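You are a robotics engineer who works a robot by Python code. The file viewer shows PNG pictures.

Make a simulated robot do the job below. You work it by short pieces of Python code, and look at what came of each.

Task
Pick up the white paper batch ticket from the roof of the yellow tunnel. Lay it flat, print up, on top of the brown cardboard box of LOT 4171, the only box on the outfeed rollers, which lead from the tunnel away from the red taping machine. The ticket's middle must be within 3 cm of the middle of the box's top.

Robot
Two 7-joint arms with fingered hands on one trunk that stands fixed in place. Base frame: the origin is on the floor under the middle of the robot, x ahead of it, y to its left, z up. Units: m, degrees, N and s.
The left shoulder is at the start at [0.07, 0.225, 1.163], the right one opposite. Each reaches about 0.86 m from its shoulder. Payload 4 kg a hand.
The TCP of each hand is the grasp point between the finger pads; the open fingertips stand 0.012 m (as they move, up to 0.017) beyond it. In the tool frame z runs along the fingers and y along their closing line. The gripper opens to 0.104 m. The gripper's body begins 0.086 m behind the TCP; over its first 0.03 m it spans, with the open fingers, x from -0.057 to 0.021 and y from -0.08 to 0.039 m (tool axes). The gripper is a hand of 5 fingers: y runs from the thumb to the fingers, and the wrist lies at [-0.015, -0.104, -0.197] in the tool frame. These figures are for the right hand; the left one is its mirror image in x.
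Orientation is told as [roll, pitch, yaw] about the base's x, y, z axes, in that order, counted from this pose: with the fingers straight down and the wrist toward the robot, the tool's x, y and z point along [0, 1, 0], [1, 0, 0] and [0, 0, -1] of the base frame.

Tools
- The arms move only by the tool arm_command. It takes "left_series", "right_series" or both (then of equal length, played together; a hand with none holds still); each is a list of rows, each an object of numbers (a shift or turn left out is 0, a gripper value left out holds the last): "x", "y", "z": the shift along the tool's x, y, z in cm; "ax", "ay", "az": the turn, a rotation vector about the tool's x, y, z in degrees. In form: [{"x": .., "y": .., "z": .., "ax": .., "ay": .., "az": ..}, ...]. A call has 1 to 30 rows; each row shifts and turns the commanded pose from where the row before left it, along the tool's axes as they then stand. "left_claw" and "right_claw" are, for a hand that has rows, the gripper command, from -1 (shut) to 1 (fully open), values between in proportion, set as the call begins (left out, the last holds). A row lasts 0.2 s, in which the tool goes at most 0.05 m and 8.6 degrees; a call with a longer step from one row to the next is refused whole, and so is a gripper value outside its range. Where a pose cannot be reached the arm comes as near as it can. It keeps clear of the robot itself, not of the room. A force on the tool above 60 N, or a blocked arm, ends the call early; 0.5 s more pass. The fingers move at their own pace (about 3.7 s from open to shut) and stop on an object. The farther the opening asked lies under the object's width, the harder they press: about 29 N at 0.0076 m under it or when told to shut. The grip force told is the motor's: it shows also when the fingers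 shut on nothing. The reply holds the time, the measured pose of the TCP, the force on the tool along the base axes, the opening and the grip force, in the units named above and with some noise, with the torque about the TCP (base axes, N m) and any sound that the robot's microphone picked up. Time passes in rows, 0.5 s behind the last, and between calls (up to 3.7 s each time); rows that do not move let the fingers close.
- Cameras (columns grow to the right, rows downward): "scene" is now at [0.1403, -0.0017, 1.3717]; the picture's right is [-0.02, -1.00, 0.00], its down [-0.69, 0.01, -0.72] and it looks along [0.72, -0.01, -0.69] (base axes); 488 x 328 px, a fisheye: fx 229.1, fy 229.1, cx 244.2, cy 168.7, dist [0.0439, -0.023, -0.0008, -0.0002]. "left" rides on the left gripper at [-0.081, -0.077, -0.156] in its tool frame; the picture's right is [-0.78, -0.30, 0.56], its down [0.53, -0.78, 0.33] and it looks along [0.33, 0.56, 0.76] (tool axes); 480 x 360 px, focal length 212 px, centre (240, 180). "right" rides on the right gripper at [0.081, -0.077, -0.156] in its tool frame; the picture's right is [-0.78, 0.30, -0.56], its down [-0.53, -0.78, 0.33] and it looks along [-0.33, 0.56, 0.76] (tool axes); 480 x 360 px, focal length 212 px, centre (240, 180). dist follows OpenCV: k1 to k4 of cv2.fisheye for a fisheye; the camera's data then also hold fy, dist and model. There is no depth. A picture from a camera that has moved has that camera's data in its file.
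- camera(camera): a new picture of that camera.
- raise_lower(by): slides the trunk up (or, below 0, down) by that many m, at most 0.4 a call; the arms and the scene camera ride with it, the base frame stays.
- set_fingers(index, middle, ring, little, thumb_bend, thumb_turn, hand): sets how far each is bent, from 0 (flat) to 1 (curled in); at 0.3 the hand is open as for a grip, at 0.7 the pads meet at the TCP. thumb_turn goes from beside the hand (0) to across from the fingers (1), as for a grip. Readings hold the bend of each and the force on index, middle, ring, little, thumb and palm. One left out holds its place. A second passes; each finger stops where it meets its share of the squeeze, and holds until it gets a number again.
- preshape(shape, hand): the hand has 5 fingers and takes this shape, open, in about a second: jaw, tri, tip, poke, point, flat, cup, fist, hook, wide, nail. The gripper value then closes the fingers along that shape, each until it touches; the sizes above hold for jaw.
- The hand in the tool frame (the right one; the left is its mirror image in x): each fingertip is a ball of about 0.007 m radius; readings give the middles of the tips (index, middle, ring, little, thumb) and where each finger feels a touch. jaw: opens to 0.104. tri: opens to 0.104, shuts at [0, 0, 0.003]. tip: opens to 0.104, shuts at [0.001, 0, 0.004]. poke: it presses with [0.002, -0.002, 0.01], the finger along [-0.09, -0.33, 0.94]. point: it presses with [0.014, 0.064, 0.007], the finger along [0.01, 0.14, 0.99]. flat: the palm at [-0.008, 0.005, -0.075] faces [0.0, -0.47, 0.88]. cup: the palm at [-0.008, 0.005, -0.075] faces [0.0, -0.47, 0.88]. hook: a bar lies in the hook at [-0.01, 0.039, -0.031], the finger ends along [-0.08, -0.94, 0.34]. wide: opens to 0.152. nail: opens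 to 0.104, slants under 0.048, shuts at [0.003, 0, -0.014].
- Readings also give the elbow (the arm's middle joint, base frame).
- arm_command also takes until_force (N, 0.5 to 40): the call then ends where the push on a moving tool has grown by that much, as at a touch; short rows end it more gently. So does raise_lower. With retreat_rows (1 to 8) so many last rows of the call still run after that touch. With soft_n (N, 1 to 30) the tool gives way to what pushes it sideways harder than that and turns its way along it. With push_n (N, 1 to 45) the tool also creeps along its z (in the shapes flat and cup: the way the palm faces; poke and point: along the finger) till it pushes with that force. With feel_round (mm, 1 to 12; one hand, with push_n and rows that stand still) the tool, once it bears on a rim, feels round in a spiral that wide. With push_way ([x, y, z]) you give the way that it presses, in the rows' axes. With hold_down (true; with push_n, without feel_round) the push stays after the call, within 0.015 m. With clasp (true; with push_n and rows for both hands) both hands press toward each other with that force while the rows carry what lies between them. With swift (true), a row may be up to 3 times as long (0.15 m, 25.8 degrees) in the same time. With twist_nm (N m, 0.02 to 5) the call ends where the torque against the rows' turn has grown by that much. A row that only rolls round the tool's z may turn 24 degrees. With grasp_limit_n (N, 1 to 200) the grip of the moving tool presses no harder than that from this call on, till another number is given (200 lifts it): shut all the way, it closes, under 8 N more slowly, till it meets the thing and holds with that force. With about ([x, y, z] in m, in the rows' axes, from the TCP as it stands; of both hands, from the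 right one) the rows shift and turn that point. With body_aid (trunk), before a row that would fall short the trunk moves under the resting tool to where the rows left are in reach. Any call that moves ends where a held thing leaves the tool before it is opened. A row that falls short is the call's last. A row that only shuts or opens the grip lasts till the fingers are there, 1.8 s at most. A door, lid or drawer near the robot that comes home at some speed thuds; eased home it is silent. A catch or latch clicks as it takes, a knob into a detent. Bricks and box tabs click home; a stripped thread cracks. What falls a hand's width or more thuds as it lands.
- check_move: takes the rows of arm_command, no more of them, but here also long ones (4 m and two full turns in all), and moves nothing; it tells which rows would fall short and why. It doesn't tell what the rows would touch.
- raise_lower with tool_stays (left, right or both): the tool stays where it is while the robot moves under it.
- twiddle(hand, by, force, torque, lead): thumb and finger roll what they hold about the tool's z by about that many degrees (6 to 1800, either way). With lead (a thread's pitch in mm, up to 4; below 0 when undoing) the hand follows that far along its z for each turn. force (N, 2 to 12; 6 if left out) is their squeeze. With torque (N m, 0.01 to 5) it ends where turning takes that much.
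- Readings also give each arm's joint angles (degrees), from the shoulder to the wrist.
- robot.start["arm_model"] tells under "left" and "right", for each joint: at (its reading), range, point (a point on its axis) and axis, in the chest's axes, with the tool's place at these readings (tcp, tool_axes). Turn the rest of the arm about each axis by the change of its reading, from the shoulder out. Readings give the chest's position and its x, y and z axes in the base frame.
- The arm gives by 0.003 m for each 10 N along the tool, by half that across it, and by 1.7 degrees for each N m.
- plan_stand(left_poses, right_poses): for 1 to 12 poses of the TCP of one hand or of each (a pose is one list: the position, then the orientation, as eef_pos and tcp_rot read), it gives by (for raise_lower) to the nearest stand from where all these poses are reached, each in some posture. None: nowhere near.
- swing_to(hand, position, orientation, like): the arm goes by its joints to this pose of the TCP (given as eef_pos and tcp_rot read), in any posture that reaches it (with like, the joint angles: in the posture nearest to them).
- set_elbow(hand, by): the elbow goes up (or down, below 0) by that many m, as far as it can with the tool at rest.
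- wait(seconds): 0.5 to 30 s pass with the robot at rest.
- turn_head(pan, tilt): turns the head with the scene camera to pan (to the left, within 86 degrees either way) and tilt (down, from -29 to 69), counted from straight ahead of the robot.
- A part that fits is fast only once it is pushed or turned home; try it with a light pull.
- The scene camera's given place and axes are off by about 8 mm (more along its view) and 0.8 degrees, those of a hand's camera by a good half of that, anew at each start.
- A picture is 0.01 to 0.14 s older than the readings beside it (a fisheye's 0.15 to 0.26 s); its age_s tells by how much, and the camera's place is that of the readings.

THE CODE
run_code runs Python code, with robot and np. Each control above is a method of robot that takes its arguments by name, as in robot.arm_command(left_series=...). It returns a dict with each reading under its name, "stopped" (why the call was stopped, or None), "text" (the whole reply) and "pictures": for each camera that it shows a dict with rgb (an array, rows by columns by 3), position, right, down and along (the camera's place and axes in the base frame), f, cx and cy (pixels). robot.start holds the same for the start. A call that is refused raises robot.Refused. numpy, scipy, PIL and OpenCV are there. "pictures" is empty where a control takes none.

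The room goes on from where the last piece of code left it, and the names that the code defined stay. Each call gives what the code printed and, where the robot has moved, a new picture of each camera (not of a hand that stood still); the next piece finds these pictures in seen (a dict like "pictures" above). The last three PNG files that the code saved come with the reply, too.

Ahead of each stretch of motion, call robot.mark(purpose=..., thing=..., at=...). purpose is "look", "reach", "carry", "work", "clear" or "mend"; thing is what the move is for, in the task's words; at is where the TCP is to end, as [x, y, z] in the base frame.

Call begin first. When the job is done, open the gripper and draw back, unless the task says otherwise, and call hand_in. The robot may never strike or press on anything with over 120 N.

Request:
begin()

```text
The code runs in /workdir/runs/start0.
t: 0.0
left_eef_pos: [0.6473, 0.2251, 1.2204]
left_tcp_rot: [0.2, -0.1, -0.1]
left_ft_force: [0.1, -0.2, 0.3]
left_ft_torque: [0.03, 0.01, 0.0]
left_width: 0.1035
left_grasp_force: 0.0
left_shape: jaw
left_bend: [0.3, 0.3, 0.3, 0.3, 0.3, 0.97]
left_finger forces: [0.0, 0.0, 0.1, 0.1, 0.1, 0.0]
left_fingertips: [[-0.006, 0.058, 0.0033], [0.0109, 0.0587, 0.0042], [0.0282, 0.06, -0.0001], [0.043, 0.0568, -0.0186], [0.0003, -0.0586, 0.0021]]
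left_joint angles: [89.3, 23.3, -33.4, 73.5, 42.8, -110.3, 23.4]
left_elbow: [0.3776, 0.3451, 1.1775]
right_eef_pos: [0.4782, -0.0379, 1.32]
right_tcp_rot: [0.1, 0.1, 0.1]
right_ft_force: [-0.9, -0.2, 0.1]
right_ft_torque: [0.01, 0.0, -0.04]
right_width: 0.1036
right_grasp_force: 0.1
right_shape: jaw
right_bend: [0.3, 0.3, 0.3, 0.3, 0.3, 0.97]
right_finger forces: [0.0, 0.0, 0.0, 0.1, 0.0, 0.0]
right_fingertips: [[0.0056, 0.0574, 0.0035], [-0.0105, 0.059, 0.0048], [-0.0278, 0.0588, -0.0001], [-0.0426, 0.0573, -0.019], [0.0006, -0.0599, 0.002]]
right_joint angles: [124.7, 18.3, -68.8, 85.2, -94.1, 110.2, -114.3]
right_elbow: [0.3315, -0.3092, 1.3517]
trunk travel left (down, up): [-0.658, 0.282]
chest position: [0.0002, -0.0011, 1.1634]
chest axes: [[1.0, 0.0, -0.0002], [0.0, 1.0, -0.0001], [0.0002, 0.0001, 1.0]]
head pan, tilt: [-1.1, 43.6]
at 0 s; pictures: scene, right, left
```

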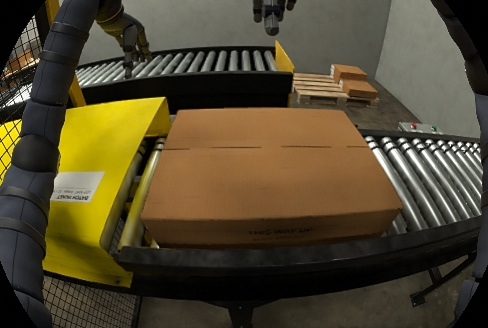

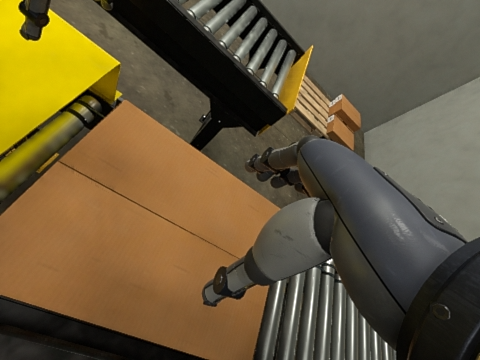

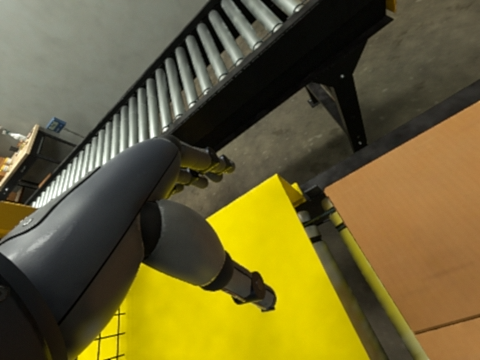

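```python
from PIL import Image
import cv2
s=robot.start
print(s.keys())
for k,p in s['pictures'].items():
    print(k,{a:b for a,b in p.items() if a!='rgb'})
    Image.fromarray(p['rgb']).resize((p['rgb'].shape[1]*3,p['rgb'].shape[0]*3),Image.LANCZOS).save(f'{k}0.png')
print(s['arm_model'])
```

```text
dict_keys(['stopped', 'text', 't', 'left_eef_pos', 'left_tcp_rot', 'left_ft_force', 'left_ft_torque', 'left_width', 'left_grasp_force', 'left_shape', 'left_bend', 'left_finger forces', 'left_fingertips', 'left_joint angles', 'left_elbow', 'right_eef_pos', 'right_tcp_rot', 'right_ft_force', 'right_ft_torque', 'right_width', 'right_grasp_force', 'right_shape', 'right_bend', 'right_finger forces', 'right_fingertips', 'right_joint angles', 'right_elbow', 'trunk travel left (down, up)', 'chest position', 'chest axes', 'head pan, tilt', 'pictures', 'arm_model'])
scene {'position': array([ 0.1403, -0.0017,  1.3717]), 'right': array([-1.950e-02, -9.998e-01,  1.000e-04]), 'down': array([-0.6892,  0.0134, -0.7245]), 'along': array([ 0.7243, -0.0142, -0.6893]), 'f': 229.1, 'cx': 244.2, 'cy': 168.7, 'fy': 229.1, 'dist': array([ 0.0439, -0.023 , -0.0008, -0.0002]), 'model': 'fisheye', 'age_s': 0.235}
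right {'position': array([0.4013, 0.0422, 1.4757]), 'right': array([ 0.2962, -0.7762,  0.5567]), 'down': array([-0.7767, -0.5349, -0.3327]), 'along': array([ 0.556 , -0.3337, -0.7613]), 'f': 212.1, 'cx': 240.0, 'cy': 180.0, 'age_s': 0.045}
left {'position': array([0.5691, 0.1432, 1.3754]), 'right': array([-0.2963, -0.776 , -0.5567]), 'down': array([-0.7771,  0.5347, -0.3317]), 'along': array([ 0.5552,  0.3344, -0.7616]), 'f': 212.1, 'cx': 240.0, 'cy': 180.0, 'age_s': 0.03}
{'left': {'at': [89.33, 23.25, -33.37, 73.54, 42.79, -110.35, 23.43], 'range': [[-66.0, 170.0], [-23.0, 147.0], [-147.0, 147.0], [2.0, 144.0], [-164.0, 164.0], [-115.0, 115.0], [-172.0, 172.0]], 'point': [[0.0697, 0.1549, 0.0001], [0.0697, 0.2249, 0.0001], [0.1607, 0.264, -0.0009], [0.3775, 0.3451, 0.0133], [0.4412, 0.3186, 0.0873], [0.5419, 0.24, 0.255], [0.575, 0.24, 0.211]], 'axis': [[0.0, -1.0, -0.0001], [0.0114, -0.0001, 0.9999], [-0.9187, -0.3948, 0.0105], [0.3234, -0.7673, -0.5538], [-0.4778, 0.3728, -0.7955], [-0.3175, -0.9176, -0.2393], [-0.6019, -0.0001, 0.7986]], 'slides': [False, False, False, False, False, False, False], 'tcp': [0.6464, 0.225, 0.0577], 'tool_axes': [[-0.0001, 1.0, 0.0], [1.0, 0.0001, 0.0001], [0.0001, 0.0, -1.0]]}, 'right': {'at': [124.7, 18.3, -68.77, 85.17, -94.12, 110.22, -114.26], 'range': [[-66.0, 170.0], [-23.0, 147.0], [-147.0, 147.0], [2.0, 144.0], [-164.0, 164.0], [-115.0, 115.0], [-172.0, 172.0]], 'point': [[0.0697, -0.1551, 0.0001], [0.0697, -0.2251, 0.0001], [0.147, -0.2562, 0.0536], [0.328, -0.311, 0.1878], [0.3534, -0.2339, 0.2482], [0.3744, -0.0536, 0.3553], [0.4075, -0.0536, 0.3114]], 'axis': [[0.0, -1.0, -0.0001], [0.5695, 0.0, -0.822], [0.7804, -0.314, 0.5407], [-0.6243, -0.3439, 0.7014], [0.0999, 0.8554, 0.5083], [-0.7279, 0.4111, -0.5488], [0.602, 0.0,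 -0.7985]], 'slides': [False, False, False, False, False, False, False], 'tcp': [0.4789, -0.0385, 0.1581], 'tool_axes': [[0.0001, 1.0, 0.0002], [1.0, -0.0001, 0.0002], [0.0002, 0.0002, -1.0]]}}
at 0 s; pictures: scene0.png, right0.png, left0.png
```

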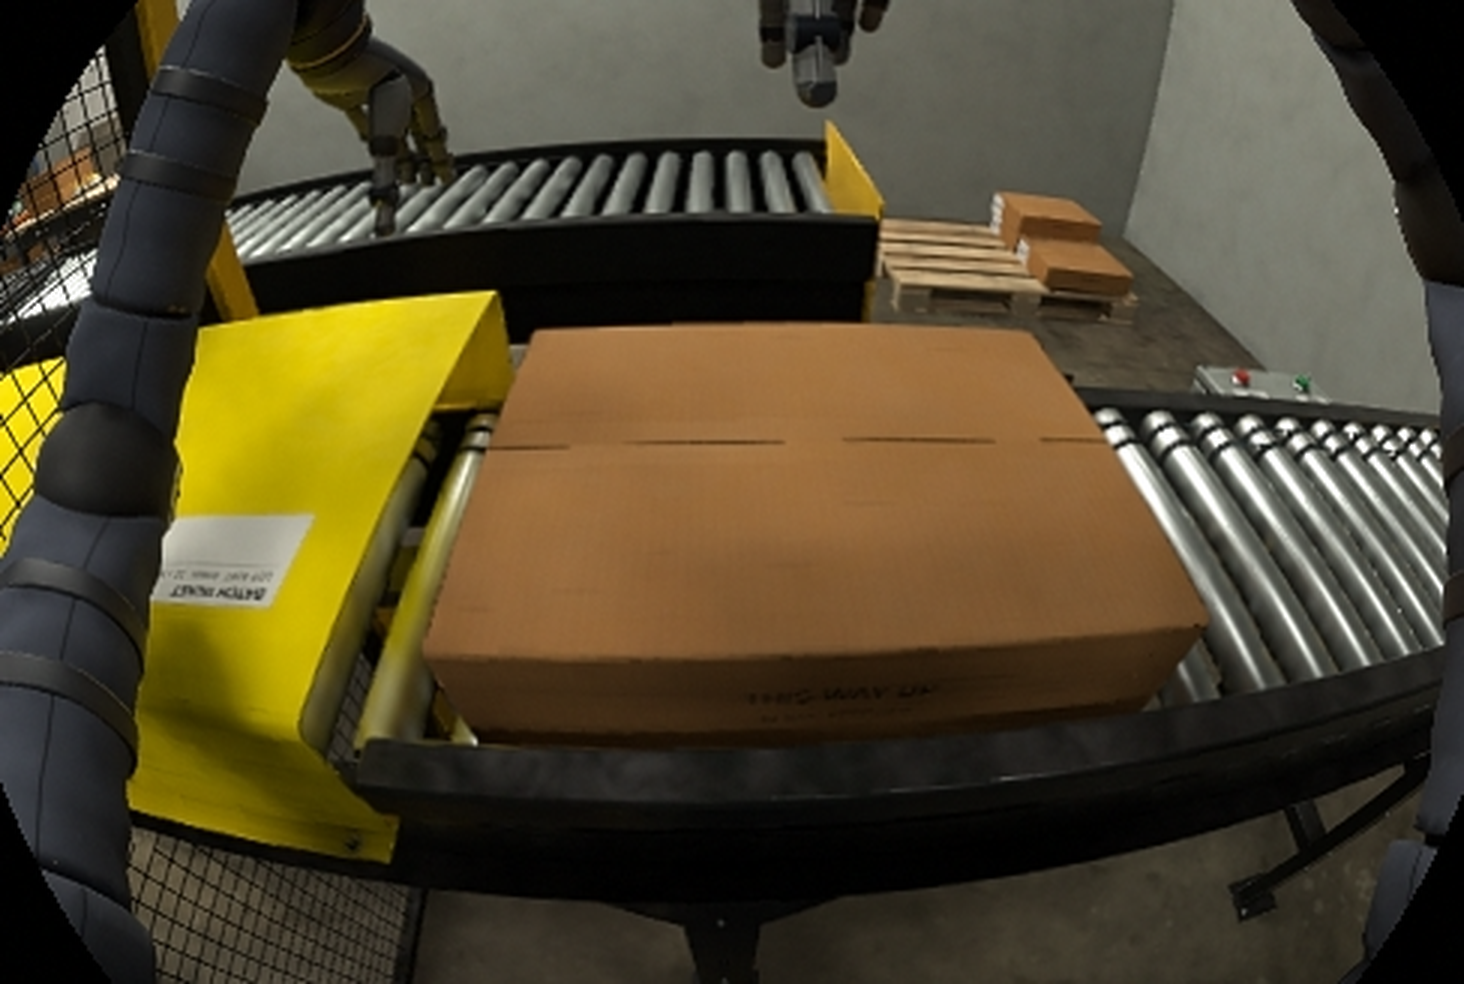

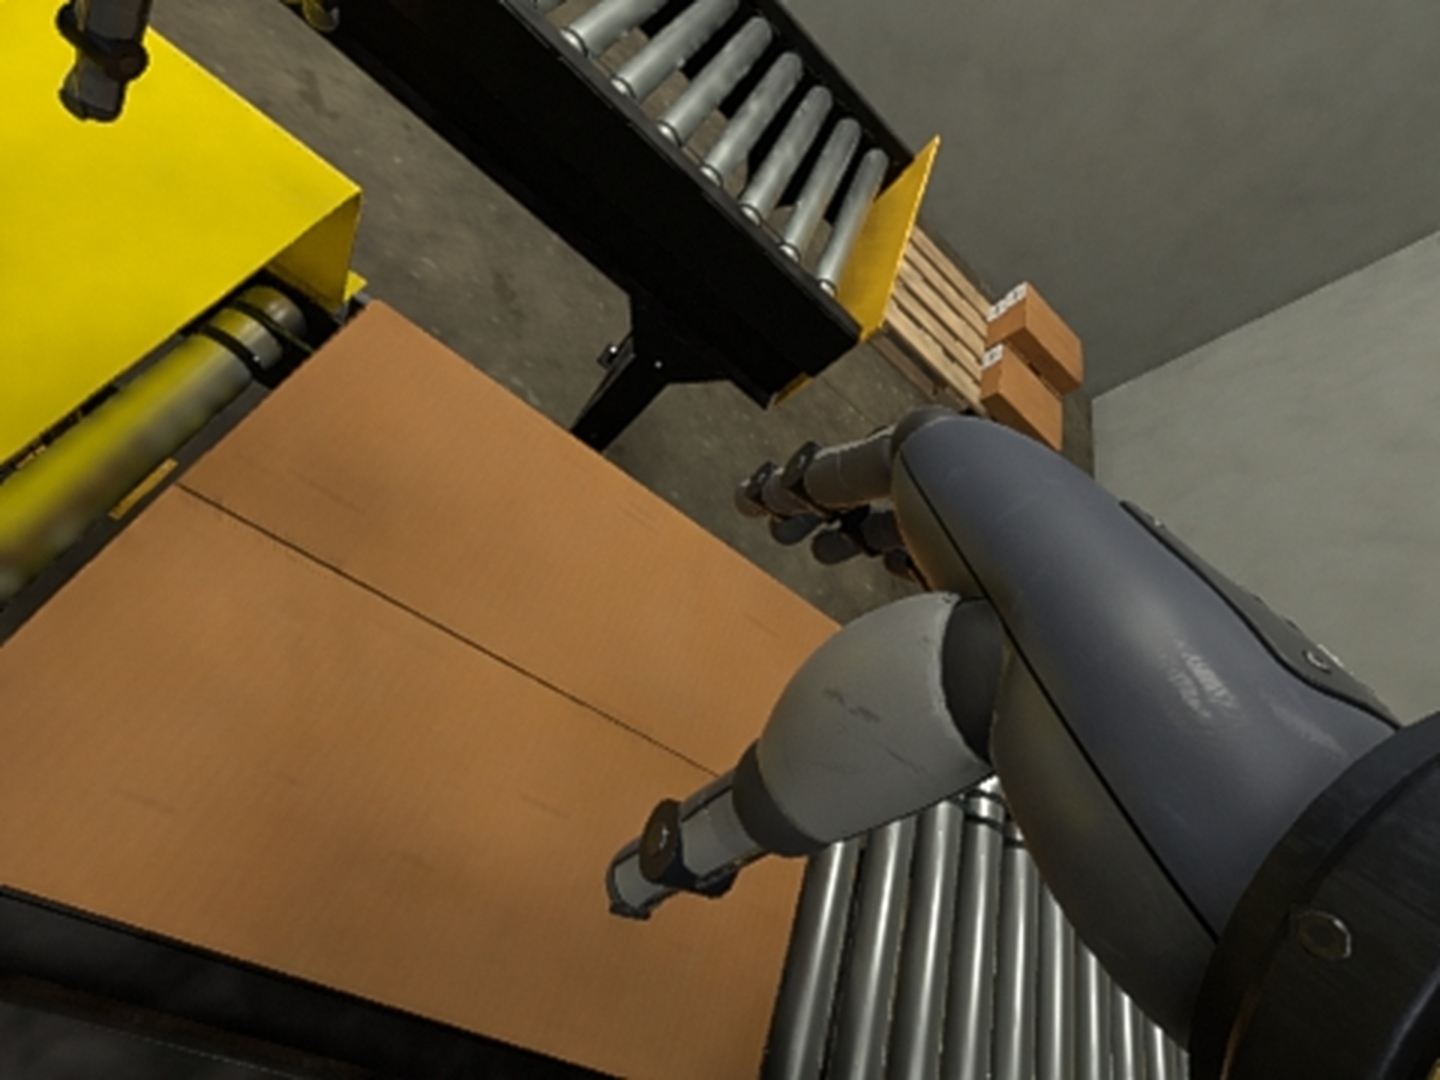

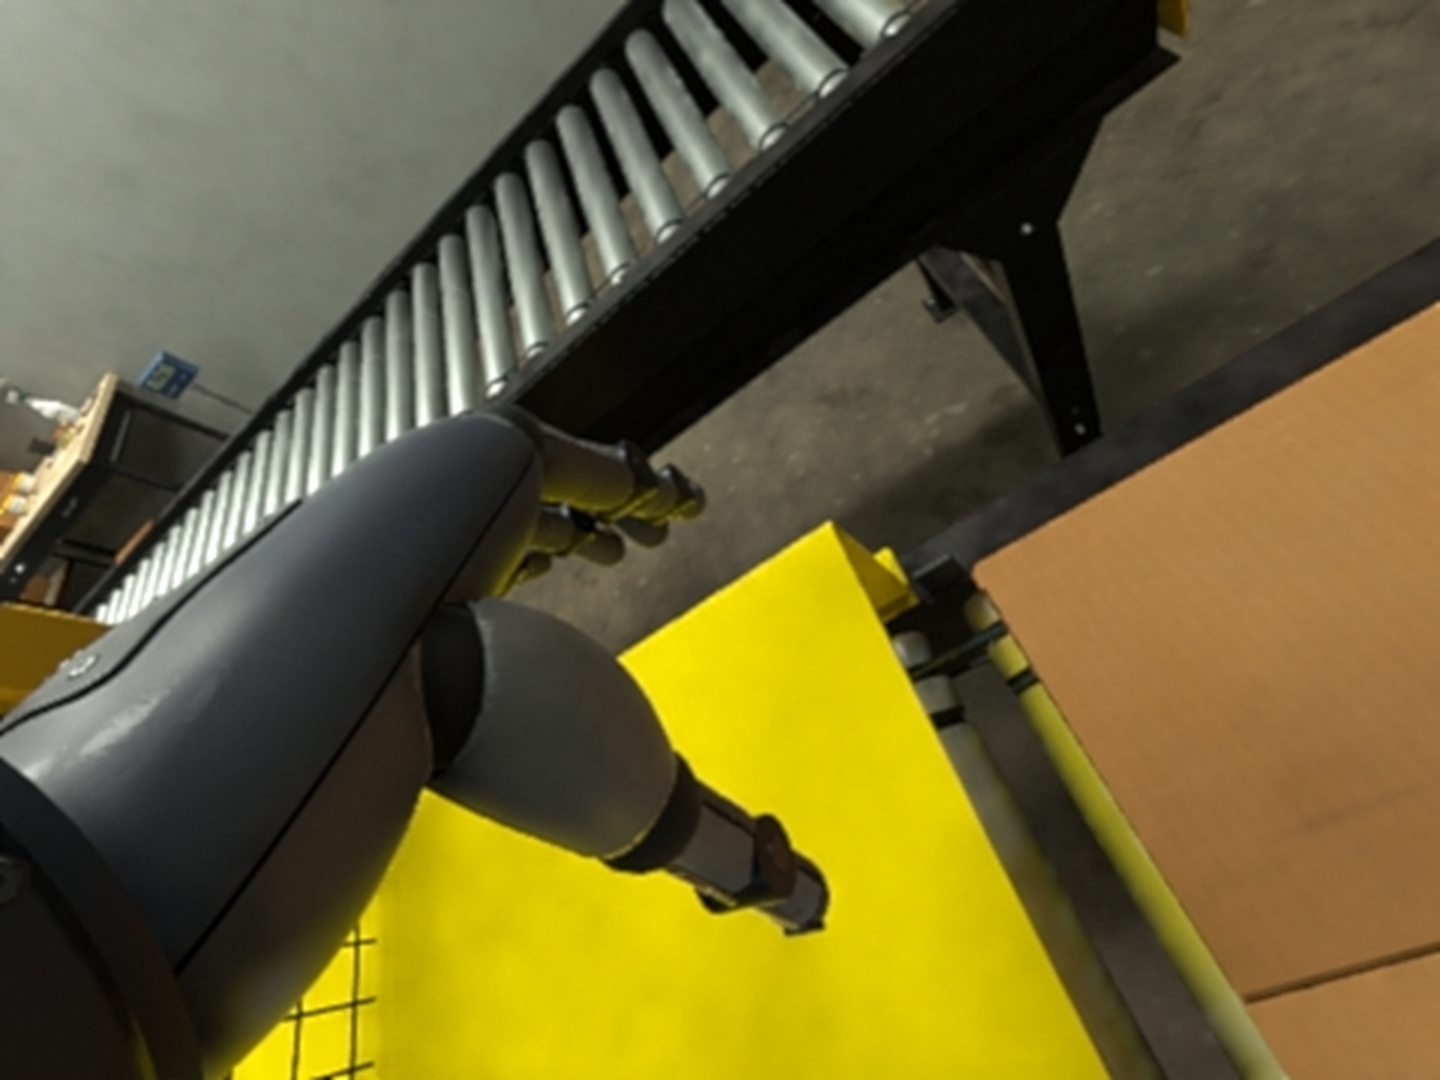

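```python
def ray(p,u,v):
    if p.get('model')=='fisheye':
        K=np.array([[p['f'],0,p['cx']],[0,p['fy'],p['cy']],[0,0,1]])
        xd=(u-p['cx'])/p['f']; yd=(v-p['cy'])/p['fy']; rd=np.hypot(xd,yd); k=p['dist']; th=rd
        for _ in range(30):
            f=th*(1+k[0]*th**2+k[1]*th**4+k[2]*th**6+k[3]*th**8)-rd
            df=1+3*k[0]*th**2+5*k[1]*th**4+7*k[2]*th**6+9*k[3]*th**8
            th-=f/df
        d=np.array([np.sin(th)*xd/max(rd,1e-9),np.sin(th)*yd/max(rd,1e-9),np.cos(th)])
    else:
        d=np.array([(u-p['cx'])/p['f'],(v-p['cy'])/p['f'],1.])
    d=d[0]*np.array(p['right'])+d[1]*np.array(p['down'])+d[2]*np.array(p['along'])
    return np.array(p['position']),d/np.linalg.norm(d)
def proj(p,X):
    d=np.array(X)-p['position']; x,y,z=d@p['right'],d@p['down'],d@p['along']
    if p.get('model')=='fisheye':
        r=np.hypot(x,y); th=np.arctan2(r,z); k=p['dist']
        rd=th*(1+k[0]*th**2+k[1]*th**4+k[2]*th**6+k[3]*th**8)
        return np.stack([p['cx']+p['f']*rd*x/r,p['cy']+p['fy']*rd*y/r],-1)
    return np.stack([p['cx']+p['f']*x/z,p['cy']+p['f']*y/z],-1)
def tri(rays):
    A=np.zeros((3,3));b=np.zeros(3)
    for o,d in rays:
        M=np.eye(3)-np.outer(d,d);A+=M;b+=M@o
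    X=np.linalg.solve(A,b)
    return X,[np.linalg.norm(np.cross(X-o,d)) for o,d in rays]
def onz(p,u,v,z):
    o,d=ray(p,u,v); return o+d*(z-o[2])/d[2]
P0=s['pictures']
def r3(k,u,v,P=P0): return ray(P[k],(u+.5)/3-.5,(v+.5)/3-.5)
np.set_printoptions(precision=4,suppress=True)
print('roof corner',tri([r3('scene',497,291),r3('right',360,188),r3('left',830,521)]))
print('box FL',tri([r3('scene',535,330),r3('right',378,299),r3('left',973,566)]))
print('seam L',tri([r3('scene',487,449),r3('right',177,484),r3('left',1243,1001)]))
a=P0['scene']['rgb'][150:230,30:140]
Image.fromarray(a).resize((1100,800),Image.BICUBIC).save('t.png')
```

```text
roof corner (array([0.7455, 0.2116, 1.0944]), [np.float64(0.006095296529946397), np.float64(0.004383691577339978), np.float64(0.0069184856940922084)])
box FL (array([0.6911, 0.1634, 1.078 ]), [np.float64(0.0060763898345600606), np.float64(0.0036545679798087797), np.float64(0.0058275735846033665)])
seam L (array([0.5194, 0.1652, 1.0764]), [np.float64(0.004726135796286765), np.float64(0.004982873466151338), np.float64(0.0049186795242848035)])
at 0 s; pictures: t.png
```

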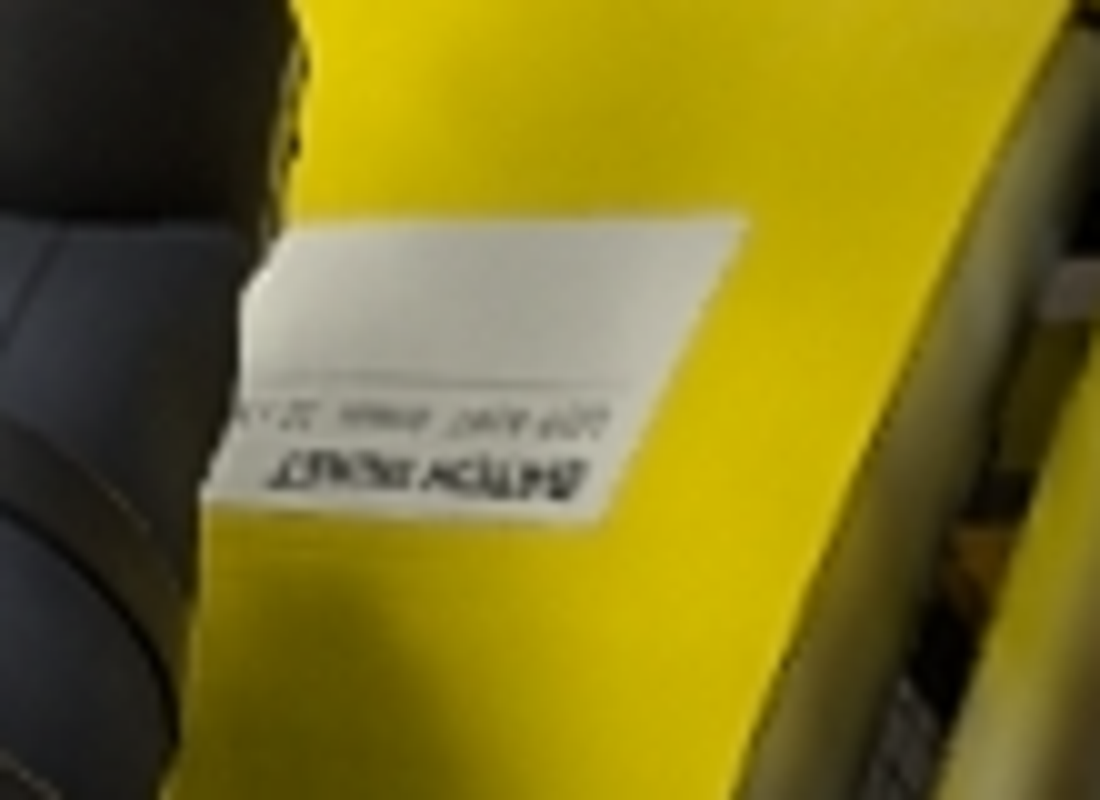

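```python
sc=P0['scene']
def z3(k,u,v,z,P=P0): return onz(P[k],(u+.5)/3-.5,(v+.5)/3-.5,z)
for z in (1.085,1.095):
    print(z)
    for n,(u,v) in dict(tFR=(750,212),tNR=(603,528),tNL=(200,503),tFL=(290,228)).items():
        print(n,onz(sc,30+(u+.5)/10-.5,150+(v+.5)/10-.5,z))
    for n,(u,v) in dict(roofFR=(497,291),roofNR=(300,738),roofNL=(135,705)).items(): print(n,z3('scene',u,v,z))
for z in (1.07,1.077):
    c=[z3('scene',u,v,z) for u,v in [(535,330),(1032,332),(1208,625),(424,655)]]
    print(z,np.array(c),np.mean(c,0))
def topview(p,z,x0,x1,y0,y1,res=0.001):
    xs=np.arange(x1,x0,-res); ys=np.arange(y1,y0,-res)
    X=np.stack(list(np.meshgrid(xs,ys,indexing='ij'))+[np.full((len(xs),len(ys)),z)],-1)
    uv=proj(p,X).astype(np.float32)
    return cv2.remap(p['rgb'],uv[...,0],uv[...,1],cv2.INTER_CUBIC)
Image.fromarray(topview(sc,1.09,0.2,0.85,-0.4,0.8)).save('top.png')
```

```text
1.085
tFR [0.441  0.2751 1.085 ]
tNR [0.3591 0.2719 1.085 ]
tNL [0.3588 0.3833 1.085 ]
tFL [0.4378 0.4084 1.085 ]
roofFR [0.7597 0.2229 1.085 ]
roofNR [0.2763 0.2151 1.085 ]
roofNL [0.28   0.3467 1.085 ]
1.095
tFR [0.4305 0.2655 1.095 ]
tNR [0.3515 0.2623 1.095 ]
tNL [0.3511 0.3699 1.095 ]
tFL [0.4274 0.3941 1.095 ]
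roofFR [0.7381 0.2151 1.095 ]
roofNR [0.2716 0.2075 1.095 ]
roofNL [0.2751 0.3346 1.095 ]
1.07 [[ 0.6997  0.172   1.07  ]
 [ 0.6981 -0.3021  1.07  ]
 [ 0.3453 -0.3007  1.07  ]
 [ 0.342   0.1655  1.07  ]] [ 0.5213 -0.0663  1.07  ]
1.077 [[ 0.6867  0.168   1.077 ]
 [ 0.6851 -0.2951  1.077 ]
 [ 0.3405 -0.2938  1.077 ]
 [ 0.3374  0.1616  1.077 ]] [ 0.5124 -0.0648  1.077 ]
at 0 s; pictures: top.png
```

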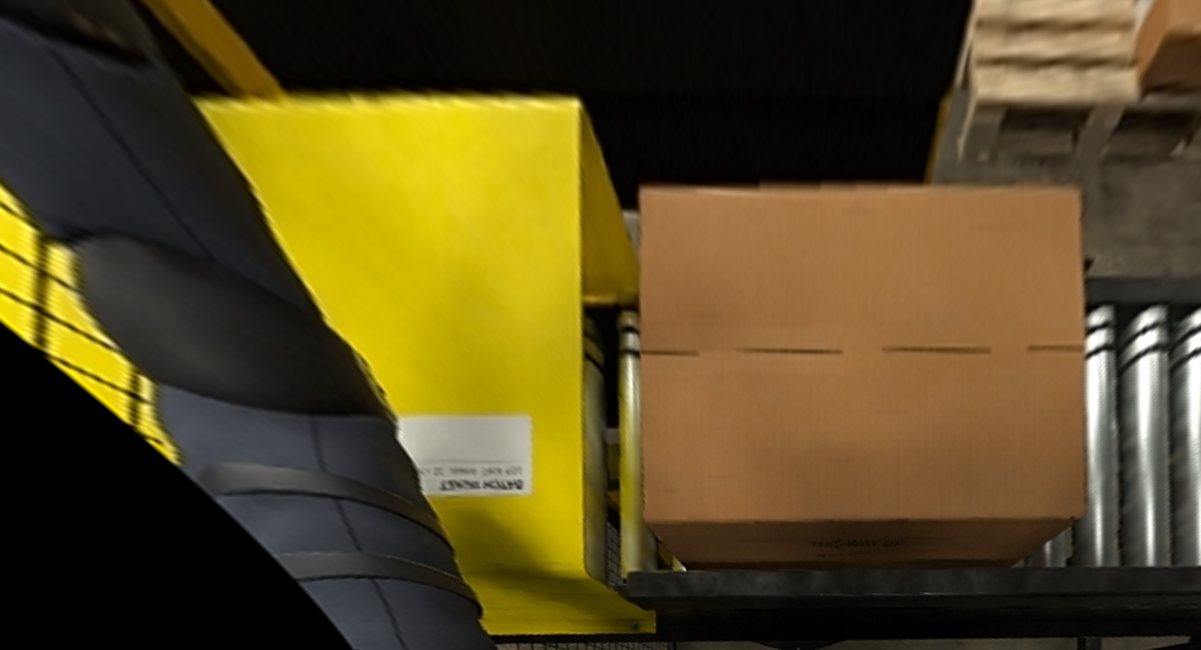

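```python
from scipy.spatial.transform import Rotation as Rot
from scipy.optimize import least_squares
R0=np.array([[0,1,0],[1,0,0],[0,0,-1.]]).T
def Rrpy(rpy): return Rot.from_euler('xyz',rpy,degrees=True).as_matrix()@R0
def rpyR(R): return Rot.from_matrix(R@R0.T).as_euler('xyz',degrees=True)
def Rty(tilt,yaw,roll=0): return Rrpy([roll,-tilt,yaw])
AM=s['arm_model']
def fk(h,q,cz=1.1634):
    m=AM[h]; R=np.eye(3); t=np.zeros(3); pts=[]
    for i in range(7):
        a=np.array(m['axis'][i]);p=np.array(m['point'][i])
        pts.append(R@p+t)
        Ri=Rot.from_rotvec(a/np.linalg.norm(a)*np.radians(q[i]-m['at'][i])).as_matrix()
        t=R@(p-Ri@p)+t; R=R@Ri
    c=np.array([0,0,cz])
    return R@np.array(m['tcp'])+t+c, R@np.array(m['tool_axes']).T, np.array(pts)+c
def ik(h,p,R,q0,cz):
    lo,hi=np.array(AM[h]['range']).T
    def f(q):
        a,b,_=fk(h,q,cz)
        return np.r_[(a-p)*100,Rot.from_matrix(b@R.T).as_rotvec()*30,(q-q0)*0.002]
    r=least_squares(f,np.clip(q0,lo+.1,hi-.1),bounds=(lo,hi))
    return r.x,np.linalg.norm(r.fun[:6])
print(Rty(40,90))
for up in (0.1,0.15,0.2,0.25):
    q=np.array(AM['right']['at']); print('up',up)
    for p,R in [([0.478,-0.038,1.32],Rty(0,0)),([0.43,0.12,1.22],Rty(0,45)),([0.39,0.29,1.10],Rty(0,90)),([0.39,0.2,1.095],Rty(40,90)),([0.513,-0.115,1.10],Rty(35,90)),([0.48,-0.10,1.10],Rty(35,50))]:
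        q,e=ik('right',np.array(p),R,q,1.1634+up); print(p,q.round(0),round(e,2),fk('right',q,1.1634+up)[2][[3,5]].round(3).tolist())
print(robot.plan_stand(right_poses=[[0.39,0.29,1.10,0,0,90],[0.39,0.2,1.095,0,-40,90],[0.513,-0.115,1.10,0,-35,90]]))
```

```text
[[-1.      0.      0.    ]
 [ 0.      0.766   0.6428]
 [-0.      0.6428 -0.766 ]]
up 0.1
[0.478, -0.038, 1.32] [ 115.   24.  -72.  103.  -98.  105. -104.] 0.0 [[0.348, -0.34, 1.401], [0.374, -0.053, 1.517]]
[0.43, 0.12, 1.22] [ 102.   10.  -74.  104. -103.   81. -128.] 0.0 [[0.39, -0.263, 1.336], [0.367, 0.035, 1.417]]
[0.39, 0.29, 1.1] [  96.  -13.  -90.   81.  -90.   52. -172.] 1.93 [[0.385, -0.131, 1.297], [0.385, 0.18, 1.295]]
[0.39, 0.2, 1.095] [  86.   19. -100.  108. -106.    3. -172.] 0.0 [[0.388, -0.312, 1.235], [0.405, -0.007, 1.179]]
[0.513, -0.115, 1.1] [ 119.   42. -147.   93. -153.  -54. -121.] 0.0 [[0.3, -0.436, 1.372], [0.528, -0.314, 1.202]]
[0.48, -0.1, 1.1] [  96.   68. -111.  131. -164.   14. -110.] 0.0 [[0.212, -0.523, 1.272], [0.364, -0.262, 1.202]]
up 0.15
[0.478, -0.038, 1.32] [ 111.   25.  -75.  109. -102.  102. -100.] 0.0 [[0.355, -0.349, 1.426], [0.374, -0.053, 1.517]]
[0.43, 0.12, 1.22] [  98.   11.  -79.  108. -108.   77. -125.] 0.0 [[0.394, -0.269, 1.361], [0.367, 0.035, 1.417]]
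[0.39, 0.29, 1.1] [  95.  -14.  -98.   80.  -90.   45. -172.] 1.7 [[0.385, -0.127, 1.337], [0.388, 0.18, 1.296]]
[0.39, 0.2, 1.095] [  81.   18. -104.  105. -111.   -1. -172.] 0.0 [[0.385, -0.307, 1.257], [0.405, -0.007, 1.179]]
[0.513, -0.115, 1.1] [ 112.   40. -147.   90. -151.  -53. -127.] 0.0 [[0.316, -0.43, 1.396], [0.528, -0.314, 1.202]]
[0.48, -0.1, 1.1] [  70.   67.  -91.  128. -164.   14. -121.] 0.0 [[0.206, -0.522, 1.263], [0.364, -0.262, 1.202]]
up 0.2
[0.478, -0.038, 1.32] [ 106.   27.  -78.  114. -106.  100.  -96.] 0.0 [[0.361, -0.356, 1.45], [0.374, -0.053, 1.517]]
[0.43, 0.12, 1.22] [  94.   12.  -84.  110. -115.   74. -123.] 0.0 [[0.396, -0.272, 1.387], [0.367, 0.035, 1.417]]
[0.39, 0.29, 1.1] [  93.  -15. -105.   79.  -90.   37. -172.] 1.55 [[0.383, -0.12, 1.376], [0.389, 0.181, 1.296]]
[0.39, 0.2, 1.095] [  77.   16. -108.  100. -116.   -6. -172.] 0.0 [[0.382, -0.299, 1.283], [0.405, -0.007, 1.179]]
[0.513, -0.115, 1.1] [ 105.   38. -147.   86. -149.  -54. -133.] 0.0 [[0.331, -0.421, 1.416], [0.528, -0.314, 1.202]]
[0.48, -0.1, 1.1] [  49.   64.  -76.  124. -164.   12. -131.] 0.01 [[0.194, -0.515, 1.263], [0.364, -0.262, 1.202]]
up 0.25
[0.478, -0.038, 1.32] [ 101.   28.  -81.  118. -112.   97.  -93.] 0.0 [[0.366, -0.36, 1.473], [0.374, -0.053, 1.517]]
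[0.43, 0.12, 1.22] [  90.   12.  -89.  111. -121.   70. -120.] 0.0 [[0.397, -0.274, 1.412], [0.367, 0.035, 1.417]]
[0.39, 0.29, 1.1] [  91.  -17. -113.   76.  -90.   31. -172.] 1.51 [[0.379, -0.108, 1.411], [0.389, 0.181, 1.297]]
[0.39, 0.2, 1.095] [  73.   14. -112.   95. -119.  -11. -172.] 0.0 [[0.378, -0.286, 1.311], [0.405, -0.007, 1.179]]
[0.513, -0.115, 1.1] [  98.   36. -147.   81. -146.  -56. -139.] 0.0 [[0.344, -0.408, 1.433], [0.528, -0.314, 1.202]]
[0.48, -0.1, 1.1] [  36.   60.  -68.  118. -164.    9. -139.] 0.0 [[0.181, -0.503, 1.273], [0.364, -0.262, 1.202]]
{'stopped': None, 'text': 'by: 0.1', 'by': 0.1, 'pictures': {}}
at 0 s; pictures: scene
```

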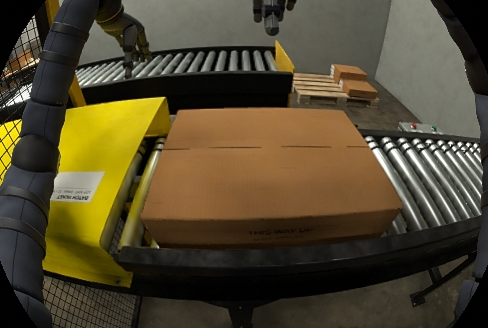

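```python
from scipy.spatial.transform import Slerp
def margin(h,q):
    lo,hi=np.array(AM[h]['range']).T; return np.minimum(q-lo,hi-q).min()
def ikm(h,p,R,q0,cz):
    lo,hi=np.array(AM[h]['range']).T
    def f(q):
        a,b,_=fk(h,q,cz)
        return np.r_[(a-p)*100,Rot.from_matrix(b@R.T).as_rotvec()*30,(q-q0)*0.004,np.maximum(0,15-np.minimum(q-lo,hi-q))*0.006]
    r=least_squares(f,np.clip(q0,lo+.1,hi-.1),bounds=(lo,hi))
    return r.x,np.linalg.norm(r.fun[:6])
def simpath(h,wps,q,cz,n=8):
    p0,Ra,_=fk(h,q,cz)
    for p,R in wps:
        p=np.array(p); sl=Slerp([0,1],Rot.from_matrix([Ra,R])); em=0
        for t in np.linspace(0,1,n+1)[1:]:
            q,e=ikm(h,p0+(p-p0)*t,sl(t).as_matrix(),q,cz); em=max(em,e)
        print(p,rpyR(R).round(0),q.round(0),round(em,2),'m',round(margin(h,q)),fk(h,q,cz)[2][[3,5]].round(2).tolist())
        p0,Ra=p,R
    return q
for up in (0.2,):
  for yaw in (60,70,80):
    print('right',up,yaw)
    simpath('right',[([0.478,-0.038,1.32],Rty(0,0)),([0.39,0.27,1.10],Rty(0,yaw)),([0.39,0.2,1.10],Rty(0,yaw)),([0.39,0.2,1.095],Rty(40,yaw)),([0.39,0.18,1.18],Rty(40,yaw)),([0.48,-0.10,1.10],Rty(35,25))],np.array(AM['right']['at']),1.1634+up)
for up in (0.2,0.27):
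    print('left',up)
    simpath('left',[([0.37,0.33,1.10],Rty(0,0)),([0.27,0.33,1.10],Rty(0,0)),([0.255,0.33,1.095],Rty(40,0)),([0.255,0.33,1.18],Rty(40,0)),([0.49,-0.05,1.10],Rty(35,-40))],np.array(AM['left']['at']),1.1634+up)
```

```text
right 0.2 60
[ 0.478 -0.038  1.32 ] [0. 0. 0.] [ 112.   28.  -85.  114. -103.   94.  -94.] 0.0 m 21 [[0.35, -0.36, 1.48], [0.37, -0.05, 1.52]]
[0.39 0.27 1.1 ] [ 0.  0. 60.] [  88.  -13. -100.   87. -120.   55. -128.] 0.0 m 10 [[0.39, -0.13, 1.35], [0.35, 0.17, 1.3]]
[0.39 0.2  1.1 ] [ 0.  0. 60.] [  88.   -1. -100.  101. -124.   56. -126.] 0.0 m 22 [[0.4, -0.2, 1.35], [0.35, 0.1, 1.3]]
[0.39  0.2   1.095] [ -0. -40.  60.] [  20.    8.  -58.  114. -164.   40. -172.] 1.2 m 0 [[0.19, -0.25, 1.06], [0.31, 0.01, 1.18]]
[0.39 0.18 1.18] [ -0. -40.  60.] [  24.    4.  -54.  125. -164.   57. -169.] 1.05 m 0 [[0.22, -0.23, 1.07], [0.3, -0.01, 1.26]]
[ 0.48 -0.1   1.1 ] [ -0. -35.  25.] [  -3.   22.  -17.  134. -164.   50. -172.] 0.83 m 0 [[0.08, -0.35, 1.06], [0.31, -0.2, 1.2]]
right 0.2 70
[ 0.478 -0.038  1.32 ] [0. 0. 0.] [ 112.   28.  -85.  114. -103.   94.  -94.] 0.0 m 21 [[0.35, -0.36, 1.48], [0.37, -0.05, 1.52]]
[0.39 0.27 1.1 ] [ 0.  0. 70.] [  86.  -11.  -98.   86. -114.   50. -144.] 0.0 m 12 [[0.39, -0.14, 1.34], [0.37, 0.17, 1.3]]
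[0.39 0.2  1.1 ] [ 0.  0. 70.] [  87.    1.  -99.  100. -117.   51. -141.] 0.0 m 24 [[0.4, -0.21, 1.34], [0.37, 0.1, 1.3]]
[0.39  0.2   1.095] [  0. -40.  70.] [  41.   17.  -75.  112. -162.   29. -153.] 0.0 m 2 [[0.28, -0.3, 1.12], [0.33, 0.0, 1.18]]
[0.39 0.18 1.18] [  0. -40.  70.] [  44.   17.  -66.  121. -151.   42. -158.] 0.0 m 13 [[0.3, -0.3, 1.14], [0.33, -0.02, 1.26]]
[ 0.48 -0.1   1.1 ] [ -0. -35.  25.] [  -3.   22.  -17.  134. -164.   50. -172.] 0.64 m 0 [[0.08, -0.35, 1.06], [0.31, -0.2, 1.2]]
right 0.2 80
[ 0.478 -0.038  1.32 ] [0. 0. 0.] [ 112.   28.  -85.  114. -103.   94.  -94.] 0.0 m 21 [[0.35, -0.36, 1.48], [0.37, -0.05, 1.52]]
[0.39 0.27 1.1 ] [ 0.  0. 80.] [  85.  -11.  -97.   83. -105.   48. -161.] 0.0 m 11 [[0.39, -0.14, 1.33], [0.39, 0.16, 1.3]]
[0.39 0.2  1.1 ] [ 0.  0. 80.] [  89.    1. -100.   97. -106.   45. -157.] 0.0 m 15 [[0.4, -0.21, 1.35], [0.39, 0.09, 1.3]]
[0.39  0.2   1.095] [  0. -40.  80.] [  56.   19.  -88.  107. -150.   15. -153.] 0.0 m 14 [[0.34, -0.31, 1.19], [0.37, -0.01, 1.18]]
[0.39 0.18 1.18] [  0. -40.  80.] [  67.   23.  -85.  116. -142.   22. -149.] 0.0 m 22 [[0.36, -0.34, 1.24], [0.37, -0.03, 1.26]]
[ 0.48 -0.1   1.1 ] [ -0. -35.  25.] [  -3.   22.  -17.  134. -164.   50. -172.] 0.64 m 0 [[0.08, -0.35, 1.06], [0.31, -0.2, 1.2]]
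left 0.2
[0.37 0.33 1.1 ] [0. 0. 0.] [ 29. 100. -51. 144.  41. -51.  68.] 0.0 m 0 [[0.06, 0.55, 1.4], [0.27, 0.34, 1.3]]
[0.27 0.33 1.1 ] [0. 0. 0.] [  73.  117. -100.  144.   55.  -37.   40.] 5.81 m 0 [[-0.06, 0.53, 1.4], [0.2, 0.4, 1.28]]
[0.255 0.33  1.095] [  0. -40.   0.] [  60.  112. -147.  144.  -92.  -65.  136.] 6.42 m 0 [[-0.04, 0.54, 1.4], [0.05, 0.35, 1.17]]
[0.255 0.33  1.18 ] [  0. -40.   0.] [  53.  132. -130.  144. -110.  -52.  164.] 6.34 m 0 [[-0.11, 0.48, 1.48], [0.04, 0.41, 1.21]]
[ 0.49 -0.05  1.1 ] [  0. -35. -40.] [  90.   27. -123.  121.  -16.  -55.  112.] 8.22 m 23 [[0.37, 0.36, 1.35], [0.35, 0.09, 1.2]]
left 0.27
[0.37 0.33 1.1 ] [0. 0. 0.] [ 13.  92. -49. 138.  24. -48.  75.] 0.0 m 6 [[0.08, 0.56, 1.43], [0.27, 0.34, 1.3]]
[0.27 0.33 1.1 ] [0. 0. 0.] [ 25. 105. -81. 144.  -5. -37.  97.] 2.8 m 0 [[0.04, 0.55, 1.5], [0.18, 0.37, 1.28]]
[0.255 0.33  1.095] [  0. -40.   0.] [  31.   89. -126.  135.  -84.  -85.  134.] 2.86 m 9 [[0.07, 0.55, 1.41], [0.05, 0.34, 1.18]]
[0.255 0.33  1.18 ] [  0. -40.   0.] [  35.  106. -127.  144.  -92.  -75.  139.] 2.23 m 0 [[0.02, 0.55, 1.49], [0.04, 0.36, 1.24]]
[ 0.49 -0.05  1.1 ] [  0. -35. -40.] [  71.   30. -114.  113.  -25.  -50.  104.] 3.09 m 31 [[0.35, 0.37, 1.33], [0.35, 0.09, 1.2]]
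at 0 s; pictures: none, as the robot has not moved
```

```python
robot.mark(purpose="reach",thing="white paper batch ticket",at=[0.478,-0.038,1.32])
r=robot.raise_lower(by=0.2,tool_stays='right')
print(r['text'])
P1={k:robot.camera(camera=k)['pictures'][k] for k in ('scene','left','right')}
def big(p,name,k=3): Image.fromarray(p['rgb']).resize((p['rgb'].shape[1]*k,p['rgb'].shape[0]*k),Image.LANCZOS).save(name)
big(P1['scene'],'s1.png');big(P1['left'],'l1.png')
Image.fromarray(topview(P1['scene'],1.093,0.2,0.85,-0.4,0.8)).save('top.png')
```

```text
t: 3.5
left_eef_pos: [0.6469, 0.2255, 1.4209]
left_tcp_rot: [0.2, -0.1, -0.1]
left_ft_force: [0.5, -0.4, 0.4]
left_ft_torque: [0.02, 0.01, 0.0]
left_width: 0.1035
left_grasp_force: 0.1
left_shape: jaw
left_bend: [0.3, 0.3, 0.3, 0.3, 0.3, 0.97]
left_finger forces: [0.0, 0.0, 0.0, 0.0, 0.0, 0.1]
left_fingertips: [[-0.006, 0.058, 0.0033], [0.0109, 0.0587, 0.0042], [0.0282, 0.06, -0.0001], [0.043, 0.0568, -0.0186], [0.0003, -0.0586, 0.0021]]
left_joint angles: [89.1, 23.3, -33.3, 73.7, 42.7, -110.3, 23.5]
left_elbow: [0.3784, 0.3442, 1.3749]
right_eef_pos: [0.4795, -0.0383, 1.3204]
right_tcp_rot: [0.1, 0.1, 0.1]
right_ft_force: [0.6, -0.4, -0.3]
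right_ft_torque: [-0.02, 0.0, -0.02]
right_width: 0.1036
right_grasp_force: 0.1
right_shape: jaw
right_bend: [0.3, 0.3, 0.3, 0.3, 0.3, 0.97]
right_finger forces: [0.0, 0.1, 0.0, 0.0, 0.1, 0.0]
right_fingertips: [[0.0056, 0.0574, 0.0035], [-0.0105, 0.059, 0.0048], [-0.0278, 0.0588, -0.0001], [-0.0426, 0.0573, -0.019], [0.0006, -0.0599, 0.002]]
right_joint angles: [106.0, 26.8, -78.3, 114.1, -106.4, 99.2, -96.0]
right_elbow: [0.3596, -0.3581, 1.451]
trunk travel left (down, up): [-0.858, 0.082]
chest position: [0.001, -0.0003, 1.3639]
chest axes: [[1.0, 0.0, -0.0001], [0.0, 1.0, -0.0001], [0.0001, 0.0001, 1.0]]
head pan, tilt: [-1.1, 43.6]
at 4 s; pictures: scene, left, s1.png, l1.png, top.png
```

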